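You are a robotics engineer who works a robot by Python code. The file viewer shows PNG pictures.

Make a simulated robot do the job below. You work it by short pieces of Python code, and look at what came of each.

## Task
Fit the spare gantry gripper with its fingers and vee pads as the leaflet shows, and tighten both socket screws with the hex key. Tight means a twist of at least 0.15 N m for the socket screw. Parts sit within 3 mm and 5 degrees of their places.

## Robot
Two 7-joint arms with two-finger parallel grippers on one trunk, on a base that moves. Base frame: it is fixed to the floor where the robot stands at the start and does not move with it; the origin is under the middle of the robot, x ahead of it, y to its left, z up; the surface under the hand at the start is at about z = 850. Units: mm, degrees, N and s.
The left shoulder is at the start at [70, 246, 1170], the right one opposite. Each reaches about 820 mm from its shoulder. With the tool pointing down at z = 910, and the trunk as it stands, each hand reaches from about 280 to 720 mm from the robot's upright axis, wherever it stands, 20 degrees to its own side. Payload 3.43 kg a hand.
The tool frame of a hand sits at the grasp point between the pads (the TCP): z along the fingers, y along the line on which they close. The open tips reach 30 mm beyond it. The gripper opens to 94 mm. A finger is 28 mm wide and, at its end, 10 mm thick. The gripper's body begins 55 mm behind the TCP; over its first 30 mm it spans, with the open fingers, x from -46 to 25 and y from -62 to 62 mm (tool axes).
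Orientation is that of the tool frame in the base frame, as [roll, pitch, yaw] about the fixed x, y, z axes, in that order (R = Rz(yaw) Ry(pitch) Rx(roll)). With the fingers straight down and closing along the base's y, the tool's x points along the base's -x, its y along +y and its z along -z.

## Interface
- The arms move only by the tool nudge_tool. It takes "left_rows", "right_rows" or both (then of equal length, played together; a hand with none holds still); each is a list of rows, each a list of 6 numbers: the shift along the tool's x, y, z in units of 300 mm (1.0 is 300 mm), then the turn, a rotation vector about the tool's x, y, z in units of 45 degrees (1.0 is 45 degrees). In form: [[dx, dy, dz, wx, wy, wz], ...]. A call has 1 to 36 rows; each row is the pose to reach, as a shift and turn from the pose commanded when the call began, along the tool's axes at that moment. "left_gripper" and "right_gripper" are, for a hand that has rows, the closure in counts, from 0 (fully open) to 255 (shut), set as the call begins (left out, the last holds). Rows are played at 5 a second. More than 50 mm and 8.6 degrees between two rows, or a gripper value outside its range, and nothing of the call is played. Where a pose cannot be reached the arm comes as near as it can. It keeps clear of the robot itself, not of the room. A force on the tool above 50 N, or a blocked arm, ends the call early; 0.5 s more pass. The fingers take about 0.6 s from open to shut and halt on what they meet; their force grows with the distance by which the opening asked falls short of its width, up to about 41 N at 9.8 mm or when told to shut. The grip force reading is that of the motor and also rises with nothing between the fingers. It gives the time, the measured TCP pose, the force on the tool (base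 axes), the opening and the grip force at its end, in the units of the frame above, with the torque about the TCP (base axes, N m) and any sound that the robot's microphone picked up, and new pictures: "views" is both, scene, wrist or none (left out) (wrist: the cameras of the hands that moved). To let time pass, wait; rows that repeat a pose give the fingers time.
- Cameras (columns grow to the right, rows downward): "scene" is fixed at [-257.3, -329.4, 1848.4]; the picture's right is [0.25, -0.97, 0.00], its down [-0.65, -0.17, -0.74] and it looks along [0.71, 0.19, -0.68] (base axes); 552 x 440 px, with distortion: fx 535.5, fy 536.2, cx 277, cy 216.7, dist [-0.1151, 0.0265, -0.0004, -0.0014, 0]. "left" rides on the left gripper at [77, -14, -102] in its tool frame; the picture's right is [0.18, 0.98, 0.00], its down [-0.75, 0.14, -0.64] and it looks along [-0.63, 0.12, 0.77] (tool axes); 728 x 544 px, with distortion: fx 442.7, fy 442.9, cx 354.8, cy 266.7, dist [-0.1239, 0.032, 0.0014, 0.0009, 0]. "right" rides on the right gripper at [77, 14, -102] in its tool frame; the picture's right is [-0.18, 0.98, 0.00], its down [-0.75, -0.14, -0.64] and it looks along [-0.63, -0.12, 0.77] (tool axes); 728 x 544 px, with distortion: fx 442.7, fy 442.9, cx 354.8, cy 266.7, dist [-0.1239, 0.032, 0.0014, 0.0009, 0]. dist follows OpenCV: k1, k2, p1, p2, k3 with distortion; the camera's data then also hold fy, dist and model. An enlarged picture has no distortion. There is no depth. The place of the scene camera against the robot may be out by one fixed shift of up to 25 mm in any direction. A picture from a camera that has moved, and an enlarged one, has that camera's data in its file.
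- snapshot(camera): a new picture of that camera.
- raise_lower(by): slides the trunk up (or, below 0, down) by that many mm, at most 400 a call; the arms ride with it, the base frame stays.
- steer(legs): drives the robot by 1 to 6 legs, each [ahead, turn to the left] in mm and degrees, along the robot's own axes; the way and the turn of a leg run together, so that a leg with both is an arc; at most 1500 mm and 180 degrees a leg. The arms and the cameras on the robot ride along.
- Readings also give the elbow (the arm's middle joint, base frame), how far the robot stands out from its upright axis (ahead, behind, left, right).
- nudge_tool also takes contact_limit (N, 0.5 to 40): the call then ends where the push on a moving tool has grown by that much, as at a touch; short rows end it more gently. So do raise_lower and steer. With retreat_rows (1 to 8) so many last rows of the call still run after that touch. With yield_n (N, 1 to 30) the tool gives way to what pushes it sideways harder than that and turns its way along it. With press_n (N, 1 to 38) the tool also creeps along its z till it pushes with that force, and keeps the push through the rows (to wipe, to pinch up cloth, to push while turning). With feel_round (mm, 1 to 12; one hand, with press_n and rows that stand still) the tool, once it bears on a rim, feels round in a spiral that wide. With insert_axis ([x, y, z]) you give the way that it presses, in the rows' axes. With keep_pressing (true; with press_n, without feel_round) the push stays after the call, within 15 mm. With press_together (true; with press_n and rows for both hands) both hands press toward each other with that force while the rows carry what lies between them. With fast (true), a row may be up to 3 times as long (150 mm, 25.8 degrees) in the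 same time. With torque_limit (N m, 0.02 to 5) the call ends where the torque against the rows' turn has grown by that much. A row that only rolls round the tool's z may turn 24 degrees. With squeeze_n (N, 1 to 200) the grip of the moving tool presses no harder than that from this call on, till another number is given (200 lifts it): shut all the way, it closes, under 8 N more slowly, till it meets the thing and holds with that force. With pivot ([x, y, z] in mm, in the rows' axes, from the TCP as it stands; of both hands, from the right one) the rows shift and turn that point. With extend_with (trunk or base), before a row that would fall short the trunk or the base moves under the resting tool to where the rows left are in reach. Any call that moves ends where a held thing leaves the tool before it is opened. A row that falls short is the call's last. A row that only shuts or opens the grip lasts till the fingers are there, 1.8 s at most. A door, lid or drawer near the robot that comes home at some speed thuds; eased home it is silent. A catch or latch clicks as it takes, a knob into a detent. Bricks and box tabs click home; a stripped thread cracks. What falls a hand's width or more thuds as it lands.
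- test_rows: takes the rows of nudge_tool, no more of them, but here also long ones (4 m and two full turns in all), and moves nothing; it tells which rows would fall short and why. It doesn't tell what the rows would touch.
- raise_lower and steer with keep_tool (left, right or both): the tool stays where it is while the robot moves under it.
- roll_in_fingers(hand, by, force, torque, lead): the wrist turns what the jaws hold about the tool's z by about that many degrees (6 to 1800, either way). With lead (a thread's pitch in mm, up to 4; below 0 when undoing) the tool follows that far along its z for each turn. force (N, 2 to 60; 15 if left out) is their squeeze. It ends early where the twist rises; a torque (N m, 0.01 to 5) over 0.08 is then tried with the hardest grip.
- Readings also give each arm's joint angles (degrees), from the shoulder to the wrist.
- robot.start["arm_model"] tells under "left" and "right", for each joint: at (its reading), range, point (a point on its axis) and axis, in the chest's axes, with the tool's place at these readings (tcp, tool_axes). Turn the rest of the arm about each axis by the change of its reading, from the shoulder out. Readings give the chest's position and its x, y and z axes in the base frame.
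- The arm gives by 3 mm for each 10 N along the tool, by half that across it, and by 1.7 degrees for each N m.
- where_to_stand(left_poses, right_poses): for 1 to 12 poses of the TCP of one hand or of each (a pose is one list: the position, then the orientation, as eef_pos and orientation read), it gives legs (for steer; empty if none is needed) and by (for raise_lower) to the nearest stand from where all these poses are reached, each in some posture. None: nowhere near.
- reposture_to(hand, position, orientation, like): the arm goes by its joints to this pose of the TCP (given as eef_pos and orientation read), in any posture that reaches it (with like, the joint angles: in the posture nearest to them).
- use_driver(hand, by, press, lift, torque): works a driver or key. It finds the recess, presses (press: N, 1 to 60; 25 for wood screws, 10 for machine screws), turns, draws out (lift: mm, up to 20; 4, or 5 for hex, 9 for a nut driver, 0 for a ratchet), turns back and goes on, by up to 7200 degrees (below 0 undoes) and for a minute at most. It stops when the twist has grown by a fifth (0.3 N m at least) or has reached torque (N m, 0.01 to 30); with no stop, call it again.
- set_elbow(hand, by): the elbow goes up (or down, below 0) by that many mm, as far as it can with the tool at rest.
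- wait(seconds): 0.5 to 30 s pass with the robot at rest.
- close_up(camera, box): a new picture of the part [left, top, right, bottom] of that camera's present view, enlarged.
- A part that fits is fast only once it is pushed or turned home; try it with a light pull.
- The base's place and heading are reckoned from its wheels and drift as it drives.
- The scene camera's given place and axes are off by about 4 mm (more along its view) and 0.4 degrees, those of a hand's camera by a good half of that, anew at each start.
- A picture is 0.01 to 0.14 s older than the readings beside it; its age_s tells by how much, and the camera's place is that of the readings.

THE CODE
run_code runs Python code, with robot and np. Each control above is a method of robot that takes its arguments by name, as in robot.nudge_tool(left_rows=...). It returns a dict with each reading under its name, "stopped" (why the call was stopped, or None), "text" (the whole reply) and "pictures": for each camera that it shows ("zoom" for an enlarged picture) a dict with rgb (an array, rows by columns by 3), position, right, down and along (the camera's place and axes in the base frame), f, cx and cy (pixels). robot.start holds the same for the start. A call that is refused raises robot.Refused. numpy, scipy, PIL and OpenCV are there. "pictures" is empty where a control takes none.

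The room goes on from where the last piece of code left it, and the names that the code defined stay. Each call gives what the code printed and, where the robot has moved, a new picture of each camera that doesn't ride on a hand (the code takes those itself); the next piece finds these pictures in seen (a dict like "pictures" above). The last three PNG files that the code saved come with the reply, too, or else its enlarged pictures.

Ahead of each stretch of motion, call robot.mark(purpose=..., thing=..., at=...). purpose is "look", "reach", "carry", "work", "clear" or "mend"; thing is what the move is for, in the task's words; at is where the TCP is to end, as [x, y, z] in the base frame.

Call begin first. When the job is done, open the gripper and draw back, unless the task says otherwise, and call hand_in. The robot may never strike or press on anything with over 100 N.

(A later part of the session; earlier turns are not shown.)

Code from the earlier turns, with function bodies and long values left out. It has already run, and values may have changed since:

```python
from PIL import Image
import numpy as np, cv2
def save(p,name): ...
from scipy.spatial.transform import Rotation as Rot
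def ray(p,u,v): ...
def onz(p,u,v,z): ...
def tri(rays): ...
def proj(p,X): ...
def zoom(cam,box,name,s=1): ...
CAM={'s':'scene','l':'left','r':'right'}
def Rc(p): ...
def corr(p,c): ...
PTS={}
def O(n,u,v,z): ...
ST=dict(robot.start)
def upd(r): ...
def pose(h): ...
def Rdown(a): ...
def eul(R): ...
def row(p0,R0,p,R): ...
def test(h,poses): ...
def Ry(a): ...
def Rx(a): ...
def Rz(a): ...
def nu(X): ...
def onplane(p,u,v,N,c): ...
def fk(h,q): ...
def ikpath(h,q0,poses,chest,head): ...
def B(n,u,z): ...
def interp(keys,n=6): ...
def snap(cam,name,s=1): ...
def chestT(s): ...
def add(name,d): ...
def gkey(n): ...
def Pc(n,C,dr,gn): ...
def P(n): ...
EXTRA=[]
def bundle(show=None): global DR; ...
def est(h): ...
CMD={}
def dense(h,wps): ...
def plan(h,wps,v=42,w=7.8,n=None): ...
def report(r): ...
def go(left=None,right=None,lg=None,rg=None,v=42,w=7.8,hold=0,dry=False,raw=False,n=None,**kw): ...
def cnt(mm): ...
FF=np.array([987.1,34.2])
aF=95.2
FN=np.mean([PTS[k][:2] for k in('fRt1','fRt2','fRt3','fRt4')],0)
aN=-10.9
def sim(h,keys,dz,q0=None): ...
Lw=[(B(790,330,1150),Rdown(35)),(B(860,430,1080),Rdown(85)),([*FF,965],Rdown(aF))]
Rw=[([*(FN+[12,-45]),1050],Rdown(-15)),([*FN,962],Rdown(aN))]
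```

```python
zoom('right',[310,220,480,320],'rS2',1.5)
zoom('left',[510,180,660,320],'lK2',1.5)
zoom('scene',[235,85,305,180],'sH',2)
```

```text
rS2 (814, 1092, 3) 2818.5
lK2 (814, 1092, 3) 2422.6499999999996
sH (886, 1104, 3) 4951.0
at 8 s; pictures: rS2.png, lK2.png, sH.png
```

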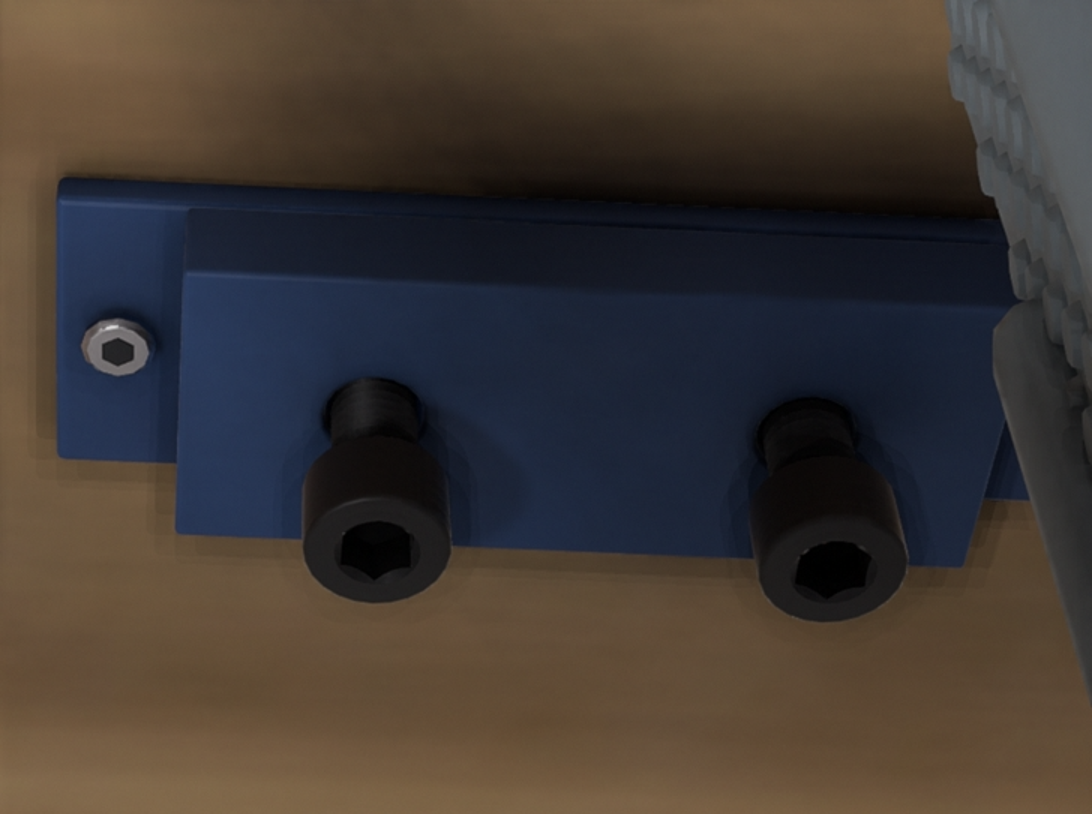

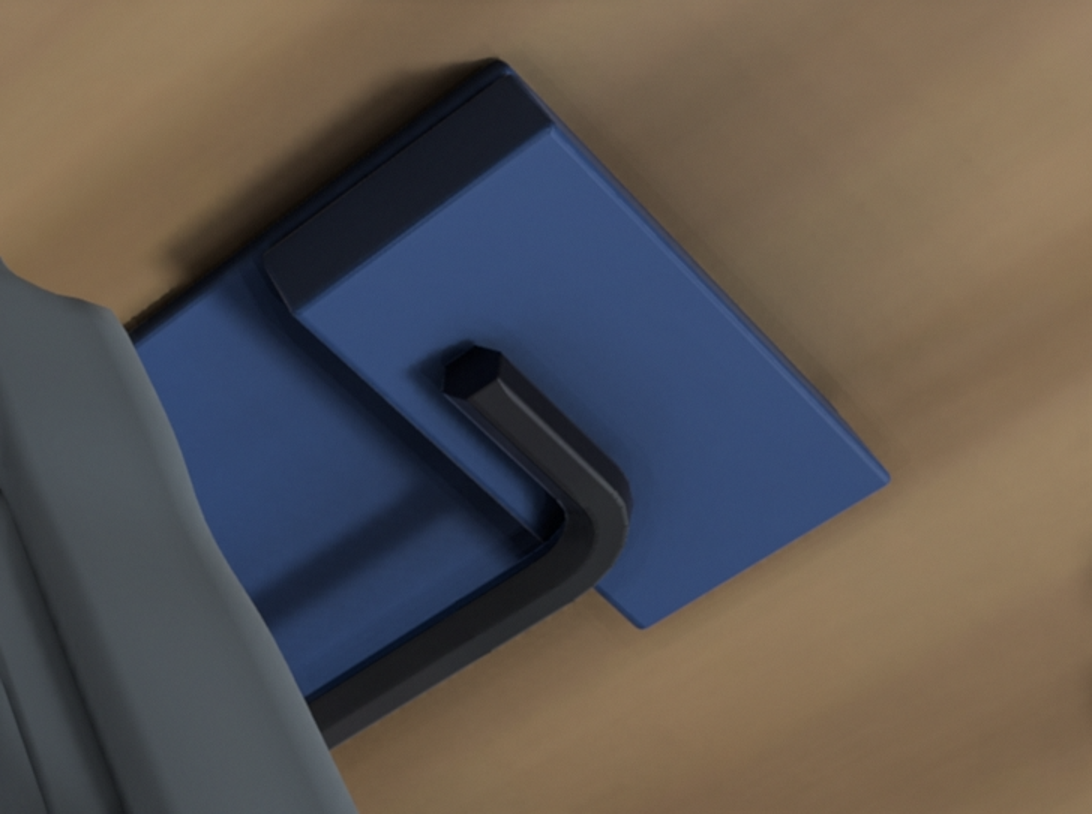

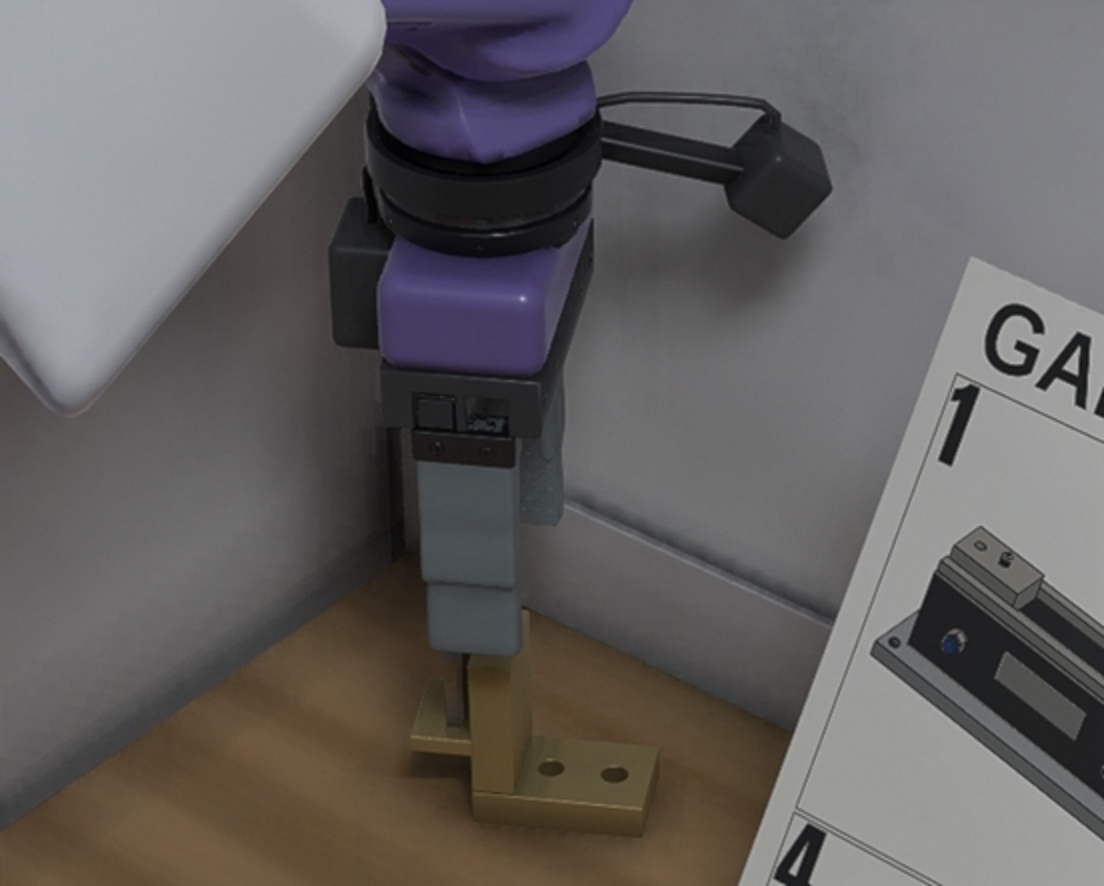

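```python
add('lF2',{'fFb2':(472,18),'fFb1':(765,82),'fFh1':(599,165),'fFh2':(564,348),'fFt2':(397,564),'fFt1':(701,619),'fFt4':(378,678),'fFt3':(675,726),'fFr3':(443,760),'fFr2':(583,780)})
add('rF2',{'fRb1':(335,58),'fRh1':(504,142),'fRh2':(540,331),'fRt1':(397,610),'fRt2':(710,553),'fRt3':(422,717),'fRt4':(731,668)})
add('rB3',{'plateNR':(601,181),'pinR':(1014,731),'jRo':(822,607)}); add('sB',{'plateNR':(760,774),'pinR':(732,408),'jRo':(794,529)}); add('lB',{'pinR':(14,345)})
add('rS2',{'hR':(118,352),'scR':(377,551),'scL':(832,570)})
add('lK2',{'k1':(552,130),'k2':(297,315),'k5':(889,479),'k6':(643,629),'keyS':(472,373)}); add('lK',{'k5':(337,149),'k6':(518,243)}); add('sP',{'k5':(532,596),'k6':(467,555)})
add('lK',{'keyS':(284,455)})
bundle(show=['fF','fR','pin','sc','k','j'])
for h,n,a,b,op in(('left','lF2',(214,570),(905,689),62.1),('right','rF2',(199,681),(908,557),61.9)):
    p,R=pose(h); q=P(n); 
    print(h,'cam in tool',(R.T@(q['position']-p)).round(1),[ (R.T@(onplane(q,*uv,R[:,2],p@R[:,2]+30)-p)).round(1) for uv in (a,b)])
    pre='fF' if h=='left' else 'fR'
    print({k:(R.T@(PTS[k]-p)).round(1) for k in PTS if k.startswith(pre)})
```

```text
p1a [684.8  76.6 879.2] 1.2 | fRh1 [ 390.3 -284.6  860.6] 0.2 | fRh2 [ 411.  -288.5  860.6] 0.1 | fRt1 [ 417.2 -306.3  911.3] 0.2 | fRt2 [ 422.8 -274.3  911.9] 0.2 | fRt3 [ 429.8 -308.9  910.9] 0.5 | fRt4 [ 437.3 -276.5  909. ] 0.6 | fRb1 [ 375.8 -298.8  860.6] 0.1 | fRb2 [ 382.1 -265.9  860.2] 0.0 | scR [ 514.8 -320.4  880.3] 0.1 | scL [ 531.4 -284.   880.5] 0.1 | keydot [832.5 122.2 869.7] 0.3 | jRn [ 583.2 -128.5  929.5] 0.5 | jRf [ 614.9 -142.6  929. ] 0.4 | jLn [620.7 -44.  929.4] 0.4 | jLo [644.7   6.1 929.5] 0.9 | fFh1 [991.9  -1.5 860.5] 0.2 | fFh2 [990.2  19.5 860.5] 0.2 | fFb1 [976.3 -14.7 860.6] 0.1 | fFb2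 [1009.8  -11.7  860.3] 0.2 | fFb3 [972.1  41.1 860.1] 0.1 | fFt1 [972.9  27.5 910.6] 0.3 | fFt3 [971.5  40.6 910.6] 0.2 | fFt4 [1004.7   43.7  910.6] 0.2 | fFt2 [1005.4   30.   911.2] 0.1 | fFl [970.1  60.9 880.6] 0.5 | fFr1 [980.   46.5 909.6] 0.2 | fFr2 [979.3  50.6 909.8] 0.2 | fFr3 [995.4  52.2 909.8] 0.2 | fFr4 [996.3  48.2 909.3] 0.1 | k1 [851.   42.4 862.1] 0.4 | k2 [863.2  68.9 862.5] 0.3 | k3 [889.1 124.5 862.4] 0.3 | k4 [893.2 134.3 862.8] 0.2 | pinR [ 589.1 -155.8  935.5] 0.5 | jRo [ 559.8 -178.6  929.3] 0.3 | k5 [788.5  71.2 862.2] 0.6 | k6 [800.9  97.5 862.7] 0.2 | keyS [844.7  68.3 866.8] 0.0 | 
 {'scene': array([ 7.9 ,  5.82, 10.13,  0.19, -0.37,  0.35]), 'left': array([ 0.3 ,  0.87, -2.4 ,  0.11, -0.2 ,  0.09]), 'right': array([-1.33, -0.69,  2.48,  0.17, -0.17, -0.08])} [-2.32  1.41  0.22]
left cam in tool [  78.   -14.8 -104. ] [array([ 13.4, -32.9,  30. ]), array([13.4, 30.6, 30. ])]
{'fFh1': array([ 36.1,  -1.3, 104.7]), 'fFh2': array([ 15.1,  -1.4, 104.7]), 'fFb1': array([ 47.9,  15.5, 104.6]), 'fFb2': array([ 48. , -18.2, 104.9]), 'fFb3': array([ -8. ,  14.7, 105.2]), 'fFt1': array([ 5.5, 15. , 54.7]), 'fFt3': array([-7.6, 15.3, 54.7]), 'fFt4': array([ -7.8, -18. ,  54.7]), 'fFt2': array([  5.9, -17.6,  54.2]), 'fFl': array([-28. ,  14.9,  84.7]), 'fFr1': array([-12.9,   6.3,  55.8]), 'fFr2': array([-17. ,   6.6,  55.5]), 'fFr3': array([-17.1,  -9.6,  55.5]), 'fFr4': array([-13. , -10.1,  56. ])}
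right cam in tool [ 75.8  11.  -97.7] [array([ 13.9, -33. ,  30. ]), array([14.1, 30.5, 30. ])]
{'fRh1': array([ 37.9,  -1.6, 102.4]), 'fRh2': array([ 16.8,  -1.5, 102.4]), 'fRt1': array([  7.5, -18. ,  51.8]), 'fRt2': array([ 8.1, 14.4, 50.9]), 'fRt3': array([ -5.5, -18.1,  52. ]), 'fRt4': array([-6.5, 15.1, 53.9]), 'fRb1': array([ 49.4, -18.4, 102.5]), 'fRb2': array([ 49.5,  15.1, 102.7])}
at 8 s; pictures: none, as the robot has not moved
```

```python
READ={}
def note_read(n,s=None):
    s=s or ST; h=CAM[n[0]]; READ[gkey(n)]=(np.array(s[h+'_eef_pos'],float),Rot.from_euler('xyz',s[h+'_orientation'],degrees=True).as_matrix())
note_read('l0',robot.start);note_read('r0',robot.start);note_read('l2');note_read('r2')
note_read('l1',{'left_eef_pos':[751.8,-178.6,1159.6],'left_orientation':[-179.9,0,150.9]});note_read('r1',{'right_eef_pos':[393.5,-482.9,1169.0],'right_orientation':[179.9,0,151.1]})
_zoom=zoom
def zoom(cam,box,name,s=1.5,gain=None):
    z=_zoom(cam,box,name,s)
    if gain: Image.fromarray((255*(z['rgb']/255.)**gain).astype('uint8')).save(name+'.png')
    if cam!='scene': note_read(name)
    return z
pl,Rl=pose('left');pr,Rr=pose('right')
gl=pl+Rl@np.array([-1,-.2,0]);gl[2]=901; gr=pr+Rr@np.array([.5,-.3,0]);gr[2]=901
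robot.mark(purpose='reach',thing='fingers',at=gl.round(0).tolist())
r=go(left=[(gl,Rdown(95.1))],right=[(gr,Rdown(-10.9))],v=25)
```

```text
t=9.3 stopped=None
 left: pos [986.5, 36.3, 902.3] cmd [987.4  35.2 901. ] ori [-179.9, 0.1, -84.9] F [0.0, 0.8, -0.6] T [0.0, -0.03, -0.01] open 62.1 grip 0.0 q [109.6, 16.1, -4.8, 49.1, 18.3, -70.1, 127.2] elbow(nu) [ 586.   382.6 1234.4]
 right: pos [427.7, -289.8, 900.7] cmd [ 427.6 -290.   901. ] ori [-179.7, -0.1, 168.9] F [0.0, -0.2, 0.0] T [-0.01, 0.0, 0.02] open 61.9 grip 0.0 q [115.4, 45.5, 49.5, 141.2, -74.8, -74.4, 93.6] elbow(nu) [ 465.4 -372.9 1246. ]
 {"left joints allow a turn about the tool's z of": [330.0, -50.0], "right joints allow a turn about the tool's z of": [80.0, -270.0], 'chest position': [232.0, -20.2, 1169.2]}
at 9 s; pictures: scene
```

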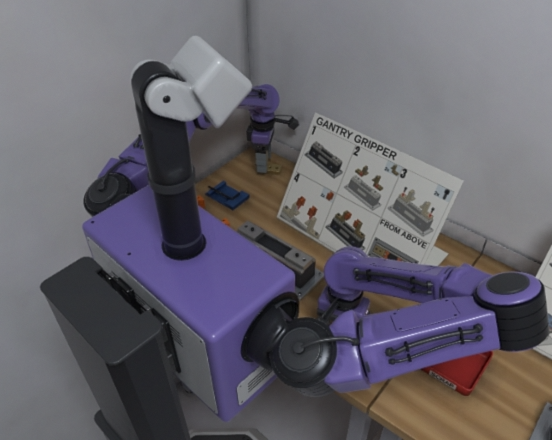

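```python
def stay(h): return [CMD[h]]
r=go(left=stay('left'),right=stay('right'),raw=True,lg=255,rg=255)
snap('left','l3');snap('right','r3')
```

```text
t=10.1 stopped=None
 left: pos [988.8, 36.2, 901.2] cmd [987.4  35.2 901. ] ori [-180.0, 0.2, -84.9] F [-0.2, 0.5, -0.6] T [0.01, -0.01, -0.02] open 33.2 grip 41.2 q [109.5, 16.1, -4.8, 48.9, 18.4, -70.4, 127.3] elbow(nu) [ 586.   382.6 1234.4]
 right: pos [427.9, -289.3, 900.8] cmd [ 427.6 -290.   901. ] ori [-179.7, 0.0, 168.9] F [0.3, -0.6, 0.1] T [-0.01, -0.02, 0.0] open 33.1 grip 40.6 q [115.4, 45.3, 49.6, 141.2, -74.9, -74.4, 93.9] elbow(nu) [ 464.6 -378.7 1246.9]
 {'left_mean force': [0.01, 0.15, 0.29], 'right_mean force': [0.14, -0.17, 0.28], "left joints allow a turn about the tool's z of": [330.0, -50.0], "right joints allow a turn about the tool's z of": [80.0, -270.0], 'chest position': [232.0, -20.4, 1169.2]}
at 10 s; pictures: scene, l3.png, r3.png
```

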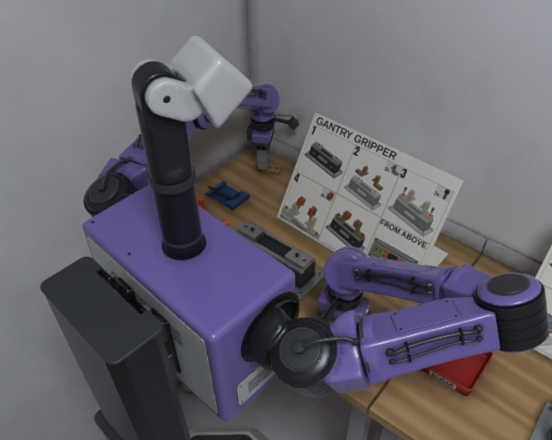

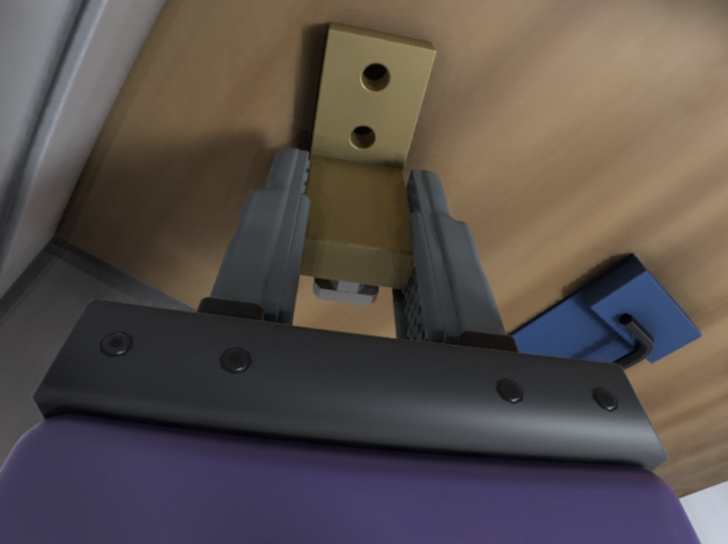

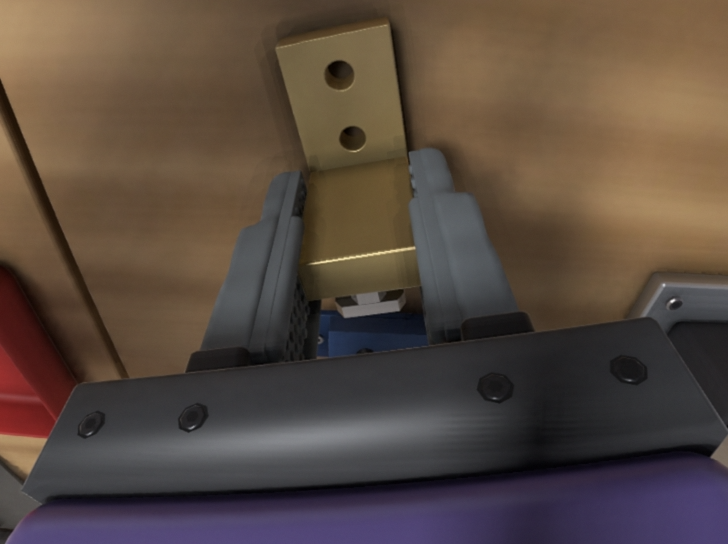

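```python
zoom('left',[270,10,460,200],'lF3'); zoom('right',[260,10,460,200],'rF3')
robot.mark(purpose='carry',thing='fingers',at=[428,-290,981])
c0=np.array(ST['chest position'])
r=upd(robot.raise_lower(by=80))
for h in CMD: CMD[h]=(CMD[h][0]+[0,0,80],CMD[h][1])
report(r)
```

```text
lF3 (814, 1092, 3) 1774.1999999999998
rF3 (814, 1092, 3) 1774.1999999999998
t=11.8 stopped=None
 left: pos [988.7, 35.2, 980.1] cmd [987.4  35.2 981. ] ori [-179.9, 0.1, -84.9] F [0.3, -0.8, -0.9] T [0.01, 0.0, 0.02] open 33.2 grip 40.8 q [109.8, 16.8, -3.4, 49.1, 16.5, -70.3, 128.0] elbow(nu) [ 582.   383.3 1313.8]
 right: pos [429.2, -290.7, 979.0] cmd [ 427.6 -290.   981. ] ori [-179.7, -0.1, 168.9] F [0.7, -0.1, -1.7] T [-0.01, -0.01, -0.01] open 33.1 grip 41.0 q [115.4, 45.5, 49.7, 141.2, -74.6, -74.6, 93.6] elbow(nu) [ 463.7 -378.  1324.5]
 {'chest position': [234.7, -20.8, 1247.9]}
at 12 s; pictures: scene, lF3.png, rF3.png
```

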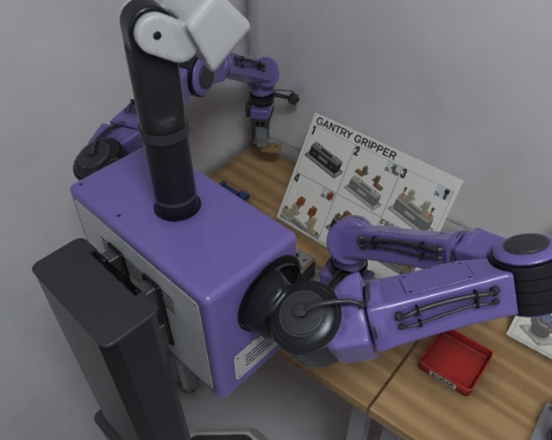

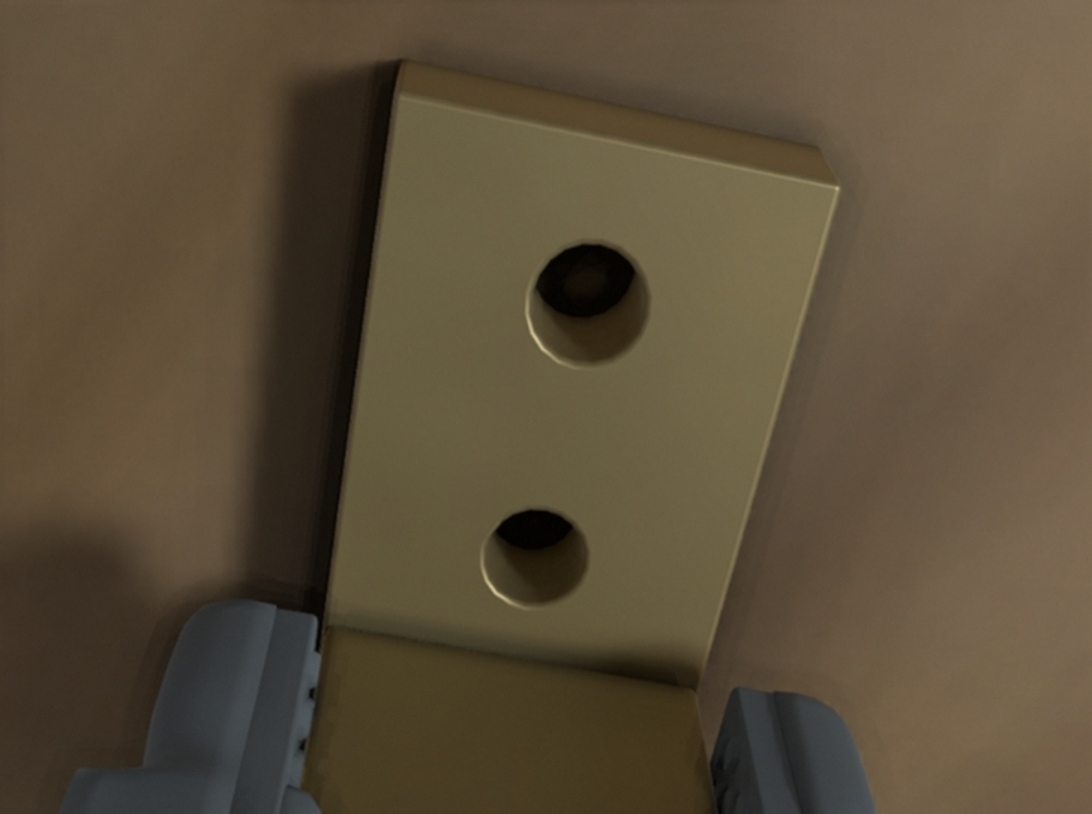

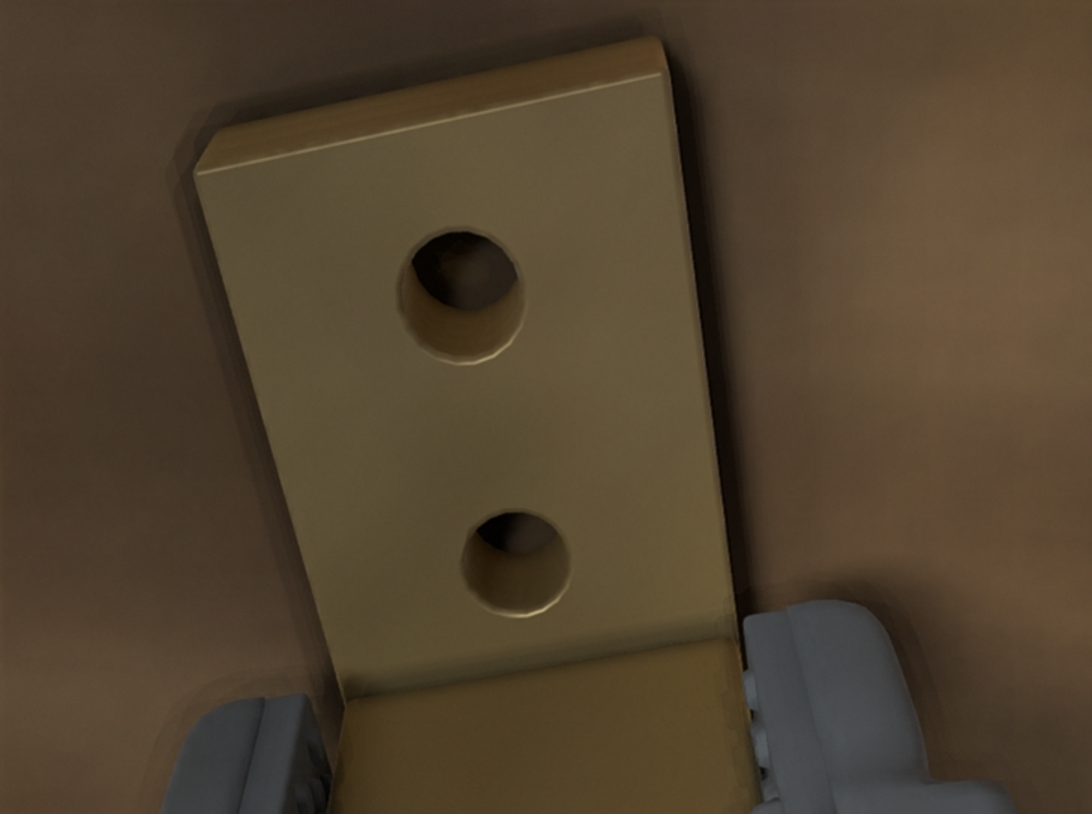

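```python
add('lF3',{'fFb2':(398,95),'fFb1':(840,187),'fFh1':(588,303),'fFh2':(535,557)})
add('rF3',{'fRb1':(195,174),'fRb2':(666,72),'fRh1':(462,295),'fRh2':(516,563)})
bundle(show=['fFh','fRh','pin','j','hole'])
print(nu(PTS['pinR']),nu(PTS['holeL']),np.degrees(np.arctan2(*(PTS['holeL']-PTS['pinR'])[1::-1])))
pin=nu(PTS['pinR']); tgt=B(pin[0]-38,pin[1]+16.3+8,996)
Rw=[(B(530,0,1000),Rdown(22)),(tgt,Rdown(65.2))]
go(right=Rw,dry=True)
robot.mark(purpose='carry',thing='finger',at=tgt.round(0).tolist())
r=go(right=Rw)
snap('right','r4')
```

```text
p1a [684.7  76.7 880. ] 1.2 | fRh1 [ 390.  -283.9  861.2] 0.2 | fRh2 [ 410.7 -287.9  861.2] 0.1 | jRn [ 583.  -128.2  930.1] 0.5 | jRf [ 614.6 -142.4  929.6] 0.4 | jLn [620.6 -43.8 930. ] 0.4 | jLo [644.6   6.3 930.1] 0.9 | holeL [656.8 -10.8 929.2] 0.3 | fFh1 [991.5  -1.8 861.2] 0.3 | fFh2 [989.8  19.2 861.2] 0.2 | pinR [ 588.8 -155.5  936.1] 0.5 | jRo [ 559.5 -178.3  929.8] 0.3 | 
 {'scene': array([ 7.17,  5.32, 10.46,  0.18, -0.34,  0.43]), 'left': array([ 0.07,  0.99, -3.07,  0.13, -0.23,  0.15]), 'right': array([-2.03, -1.08,  1.97,  0.2 , -0.15, -0.02])} [-1.69  2.23  0.2 ]
[599.8 105.8 936.1] [600.8 265.7 929.2] 64.8322446135221
12 rows: every row is in reach
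t=14.6 stopped=None
 left: pos [987.3, 36.7, 981.7] cmd [987.4  35.2 981. ] ori [-179.9, 0.1, -84.9] F [-0.1, 0.2, -1.3] T [0.04, 0.02, 0.02] open 33.2 grip 41.1 q [109.5, 16.8, -3.4, 48.9, 16.5, -70.1, 127.9] elbow(nu) [ 584.9  386.9 1312.5]
 right: pos [566.2, -117.3, 996.3] cmd [ 564.6 -117.5  996. ] ori [-179.9, -0.1, -114.8] F [0.4, -0.7, -1.6] T [0.0, 0.0, 0.0] open 33.1 grip 41.4 q [99.2, 4.9, 72.9, 106.1, -60.9, -85.4, 29.8] elbow(nu) [ 560.3 -188.1 1287.8]
 {"right joints allow a turn about the tool's z of": [170.0, -220.0], 'chest position': [234.6, -19.9, 1250.3]}
at 15 s; pictures: scene, r4.png
```

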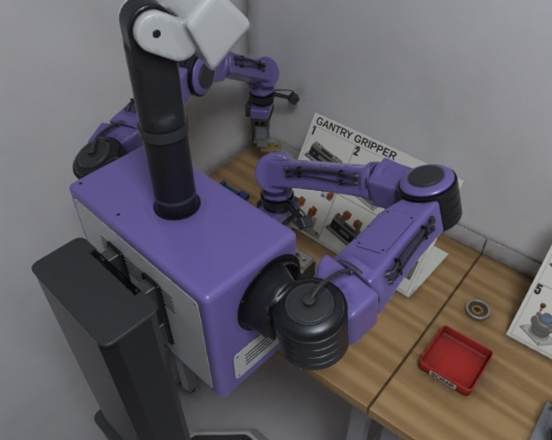

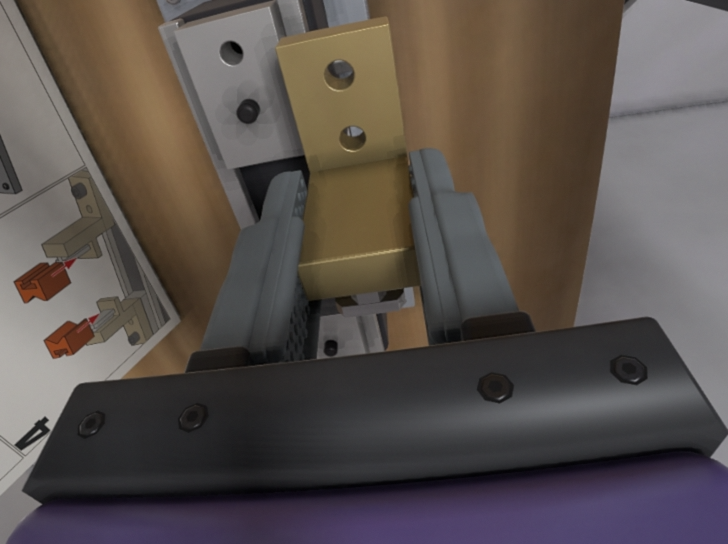

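```python
zoom('right',[160,0,420,190],'rJ4',2)
zoom('right',[295,280,420,370],'rJ4b',1.5)
```

```text
rJ4 (1086, 1456, 3) 2293.2
rJ4b (814, 1092, 3) 3835.3500000000004
at 15 s; pictures: rJ4.png, rJ4b.png
```

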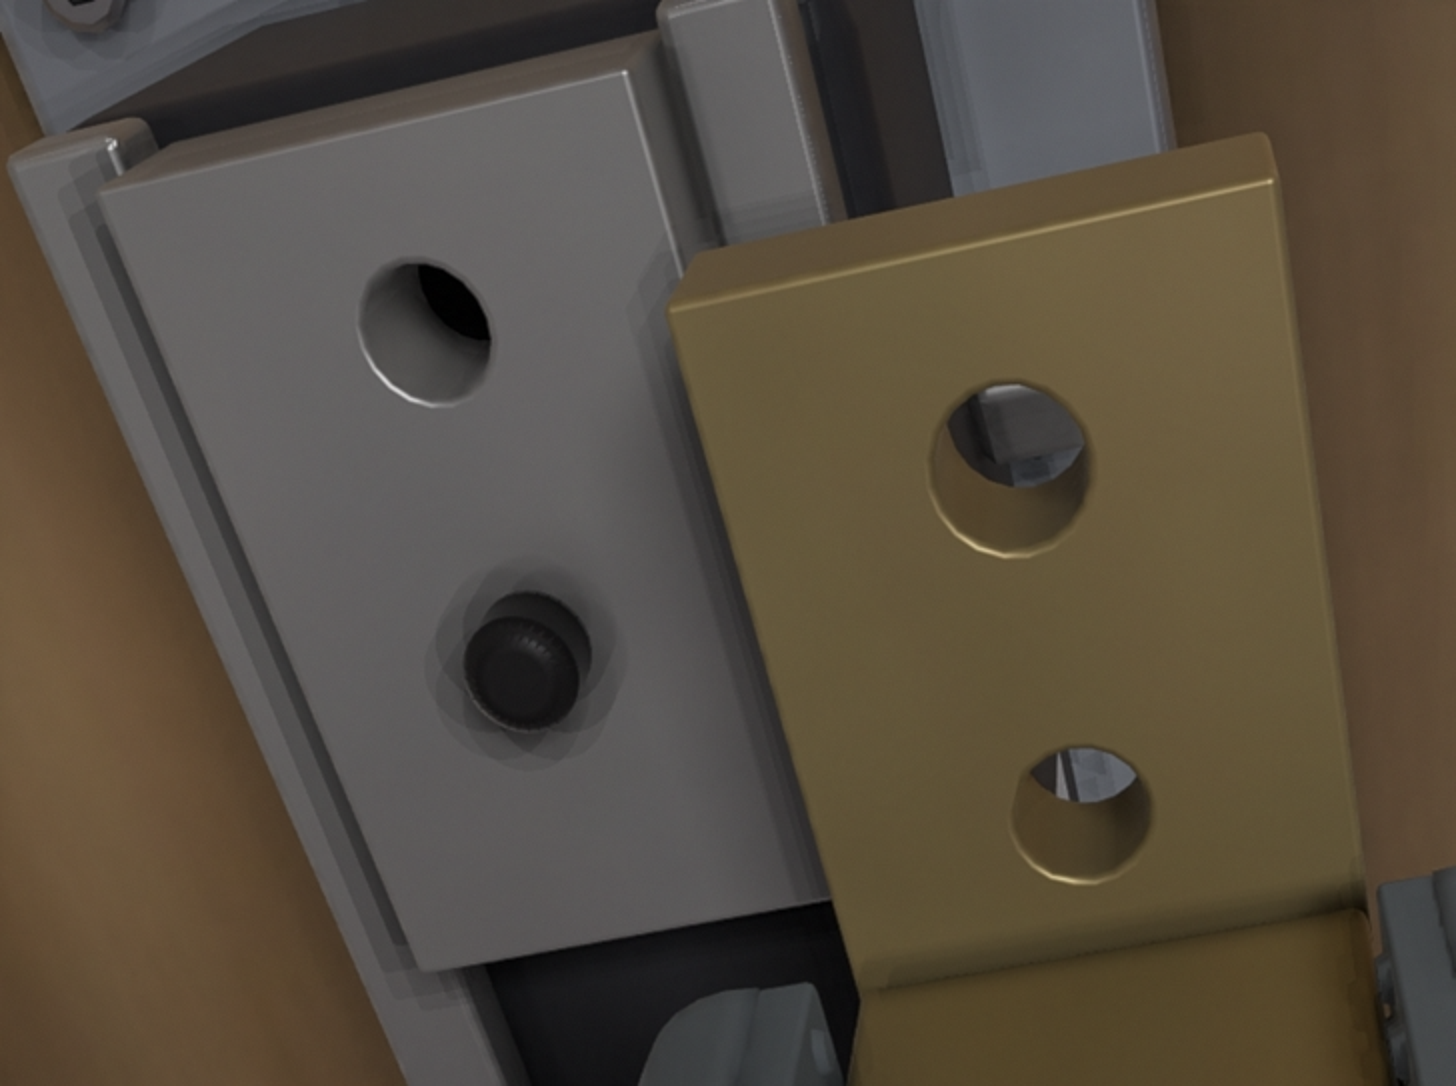

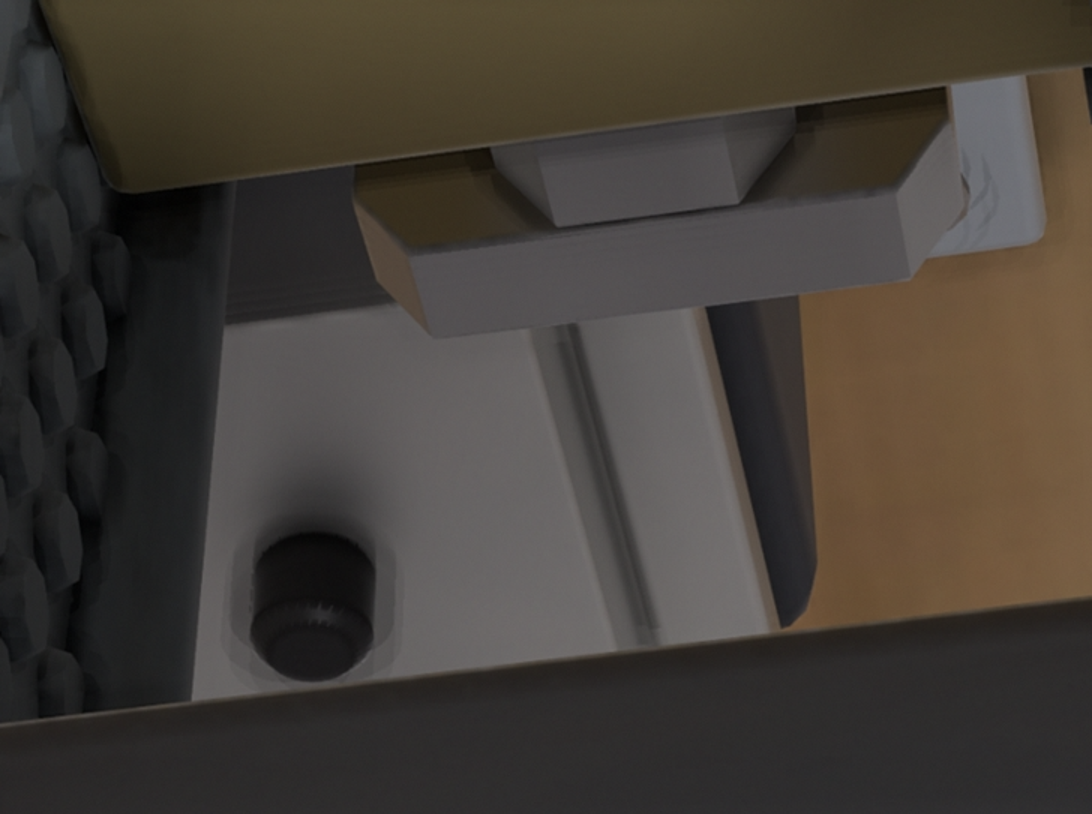

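```python
add('rJ4',{'jRof':(102,190),'jRo':(629,69),'jRf':(422,971),'holeR':(426,332),'pinR':(517,679)})
add('rJ4b',{'pinL':(312,651)}); add('sB',{'jRof':(879,444),'holeR':(799,462),'pinL':(318,170)})
EXTRA.append(lambda D:[(D[k][2]-D['jRo'][2])/.2 for k in('jRof','jRf','holeR','jRn','jLn','holeL')]+[(D['pinL'][2]-D['pinR'][2])/.2])
bundle(show=['pin','j','hole'])
def camframe(n,X): p=P(n); return Rc(p).T@(X-p['position'])
def world(n,c): p=P(n); return Rc(p)@c+p['position']
for k,uv in (('fRb1',(669,309)),('fRb2',(1277,178)),('fRh1',(1012,468)),('fRh2',(1083,814))):
    X=world('rJ4',camframe('rF3',PTS[k])); print(k,nu(X),proj(P('rJ4'),X).round(0),uv, nu(onz(P('rJ4'),*uv,X[2])))
zj=PTS['jRo'][2]
for k,uv,z in(('of',(102,190),zj),('on',(629,69),zj),('if',(422,971),zj),('hole',(426,332),zj),('pin',(517,679),PTS['pinR'][2]),('pinbase',(535,648),zj)): print(k,nu(onz(P('rJ4'),*uv,z)))
print(nu(onz(P('rJ4b'),312,651,PTS['pinR'][2])),nu(PTS['pinL']),nu(PTS['holeL']))
```

```text
p1a [685.2  76.4 880. ] 1.2 | jRn [ 584.1 -128.5  929.5] 0.9 | jRf [ 615.6 -142.4  929.5] 0.2 | jLn [621.6 -44.1 929.5] 0.3 | jLo [645.2   5.9 930.1] 1.0 | holeL [657.  -11.4 929.5] 0.3 | pinR [ 589.9 -155.5  936. ] 0.6 | jRo [ 560.7 -178.1  929.5] 0.3 | jRof [ 592.4 -192.5  929.5] 0.5 | holeR [ 581.7 -174.7  929.5] 0.5 | pinL [647.3 -30.5 936.1] 0.2 | 
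 {'scene': array([ 9.76,  5.71, 14.4 ,  0.2 , -0.45,  0.42]), 'left': array([ 0.2 ,  1.07, -2.22,  0.16, -0.19,  0.11]), 'right': array([-1.14, -0.65,  3.53,  0.23, -0.07, -0.03])} [-1.2   1.44  0.19]
fRb1 [579.6  82.  956.2] [[668. 311.]] (669, 309) [579.6  82.  956.2]
fRb2 [546.2  82.1 955.6] [[1276.  180.]] (1277, 178) [546.1  82.  955.6]
fRh1 [562.9  93.5 956.3] [[1012.  468.]] (1012, 468) [562.9  93.5 956.3]
fRh2 [562.8 114.5 956.2] [[1083.  815.]] (1083, 814) [562.8 114.5 956.2]
of [618.4  73.7 929.5]
on [583.6  73.6 929.5]
if [618.6 128.9 929.5]
hole [601.3  85.4 929.5]
pin [601.2 106.2 936. ]
pinbase [601.3 106.4 929.5]
[600.4 243.9 936. ] [600.4 243.8 936.1] [601.2 265.3 929.5]
at 15 s; pictures: none, as the robot has not moved
```

```python
def rel(h,dn=0,du=0,dz=0,da=0): return (CMD[h][0]+B(dn,du,dz),Rz(da)@CMD[h][1])
robot.mark(purpose='carry',thing='finger',at=rel('right',38.4,-8.15,-17)[0].round(0).tolist())
r=go(right=[rel('right',30,-7,-2),rel('right',38.4,-8.15,-8)],v=15)
zoom('right',[240,0,440,190],'rJ5',2)
```

```text
t=16.0 stopped=None
 left: pos [987.2, 36.8, 981.9] cmd [987.4  35.2 981. ] ori [-179.9, 0.1, -84.9] F [-0.7, 0.0, -1.8] T [0.01, 0.0, 0.02] open 33.2 grip 41.1 q [109.7, 16.8, -3.4, 49.0, 16.5, -70.2, 128.0] elbow(nu) [ 582.7  384.4 1313.1]
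 right: pos [596.6, -140.6, 986.1] cmd [ 596.  -141.1  988. ] ori [-179.8, 0.0, -114.9] F [-0.6, -0.2, -1.6] T [0.01, -0.02, 0.02] open 33.1 grip 40.8 q [97.1, 6.2, 72.7, 100.3, -61.0, -86.2, 23.5] elbow(nu) [ 558.9 -195.6 1275.4]
 {"right joints allow a turn about the tool's z of": [180.0, -210.0], 'chest position': [233.4, -19.2, 1249.2]}
rJ5 (1086, 1456, 3) 2341.0
at 16 s; pictures: scene, rJ5.png
```

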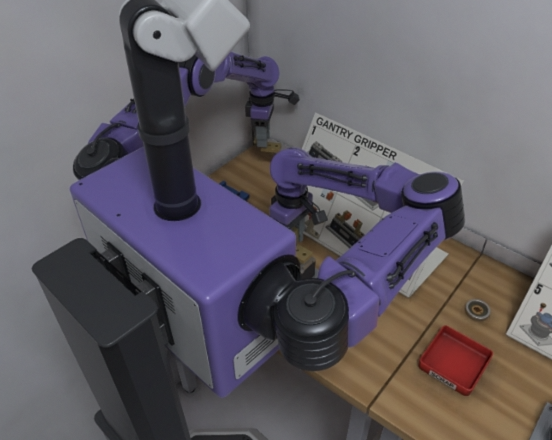

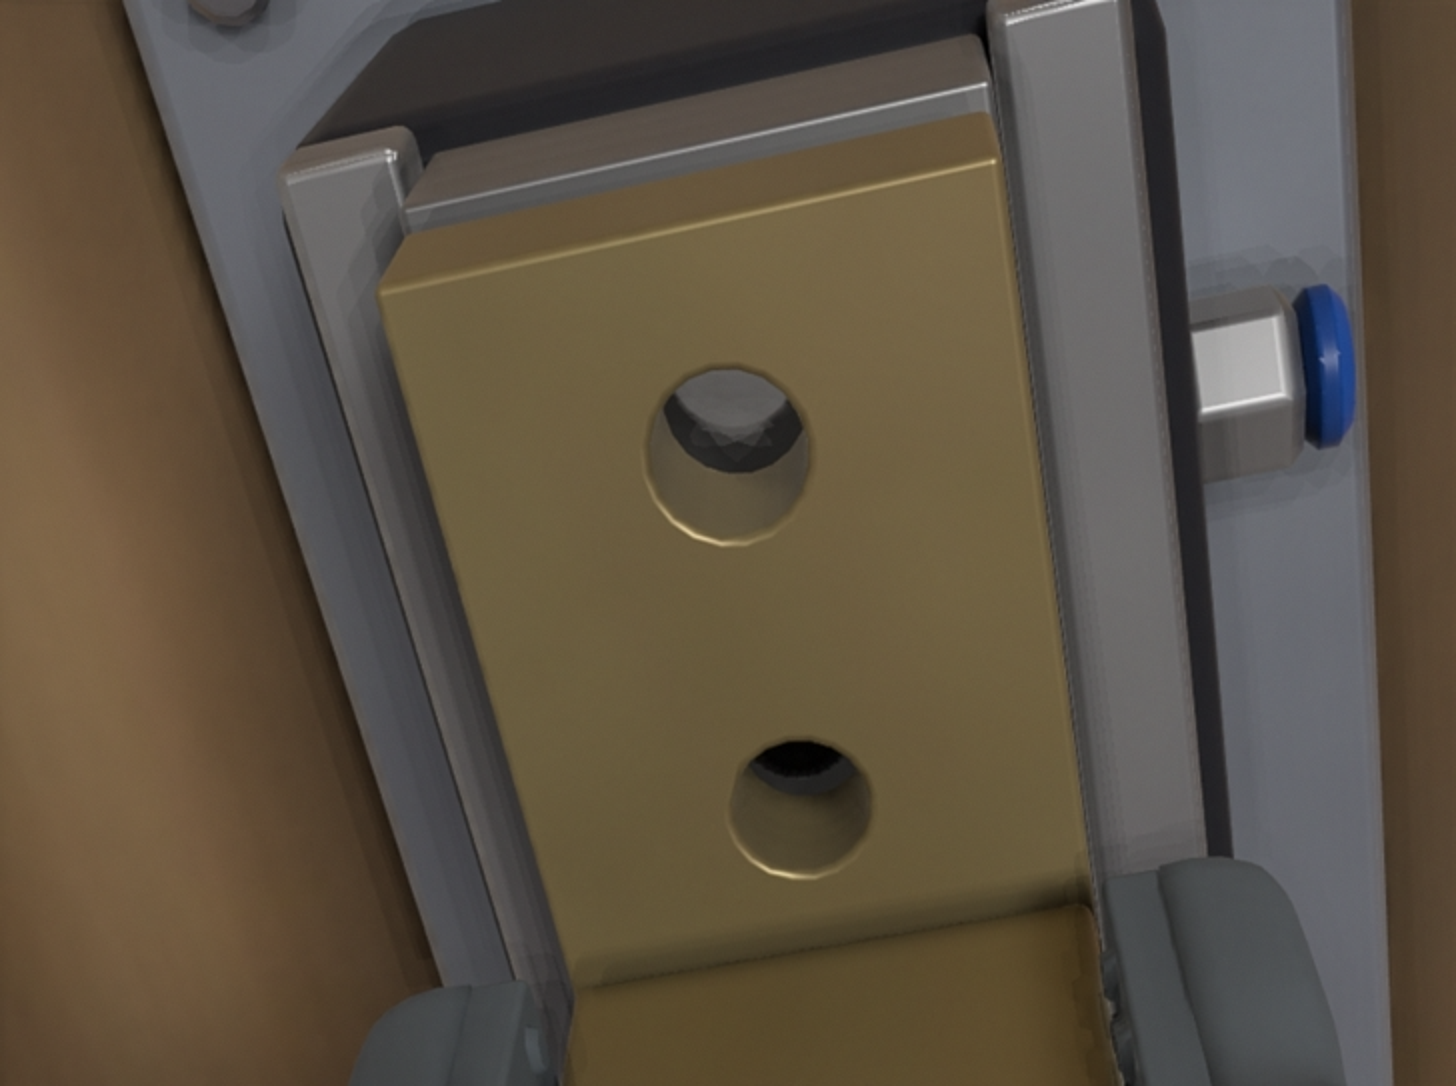

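```python
for k,uv in (('fRb1',(379,292)),('fRb2',(999,159)),('fRh1',(729,454)),('fRh2',(801,809))):
    X=world('rJ5',camframe('rF3',PTS[k])); print(k,nu(X),proj(P('rJ5'),X).round(0),uv)
for z in (zj-1,zj,zj+1): print([nu(onz(P('rJ5'),*uv,z)) for uv in((404,211),(989,84))])
```

```text
fRb1 [617.8  73.3 949.9] [[378. 294.]] (379, 292)
fRb2 [584.3  73.4 949.2] [[998. 160.]] (999, 159)
fRh1 [601.   84.8 949.9] [[729. 455.]] (729, 454)
fRh2 [601.  105.8 949.8] [[802. 808.]] (801, 809)
[array([619.4,  73.2, 928.5]), array([583.7,  73.2, 928.5])]
[array([619.2,  73. , 929.5]), array([583.7,  73. , 929.5])]
[array([619. ,  72.9, 930.5]), array([583.7,  72.9, 930.5])]
at 16 s; pictures: none, as the robot has not moved
```

```python
z0=CMD['right'][0][2]
keep=rel('right',.3,-.15,0)
r=go(right=[rel('right',.3,-.15,-d) for d in (2,4.5,7,9,10.5,12,13)],raw=True,contact_limit=7)
zoom('right',[240,0,440,190],'rJ6',2)
```

```text
t=17.8 stopped=stopped in row 6 (right hand): the force on the tool changed by as much as was asked; the commanded pose now lies on the row's line, as far along as the tool got
 left: pos [986.8, 36.8, 982.0] cmd [987.4  35.2 981. ] ori [-179.9, 0.1, -84.9] F [0.5, 0.6, -0.8] T [0.01, -0.01, 0.0] open 33.2 grip 41.1 q [109.7, 16.8, -3.4, 49.0, 16.5, -70.2, 128.0] elbow(nu) [ 582.7  384.4 1313.1]
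 right: pos [598.6, -141.2, 980.9] cmd [ 598.6 -141.2  980.9] ori [-179.8, 0.0, -114.8] F [-0.2, -1.0, 1.3] T [0.01, 0.0, -0.04] open 33.1 grip 40.8 q [96.7, 5.9, 71.9, 99.9, -61.8, -85.2, 23.0] elbow(nu) [ 559.9 -192.8 1277. ]
 {"right joints allow a turn about the tool's z of": [180.0, -210.0], 'chest position': [233.0, -19.2, 1249.2], 'stopped in row 6 (right hand)': "the force on the tool changed by as much as was asked; the commanded pose now lies on the row's line, as far along as the tool got"}
rJ6 (1086, 1456, 3) 2341.0
at 18 s; pictures: scene, rJ6.png
```

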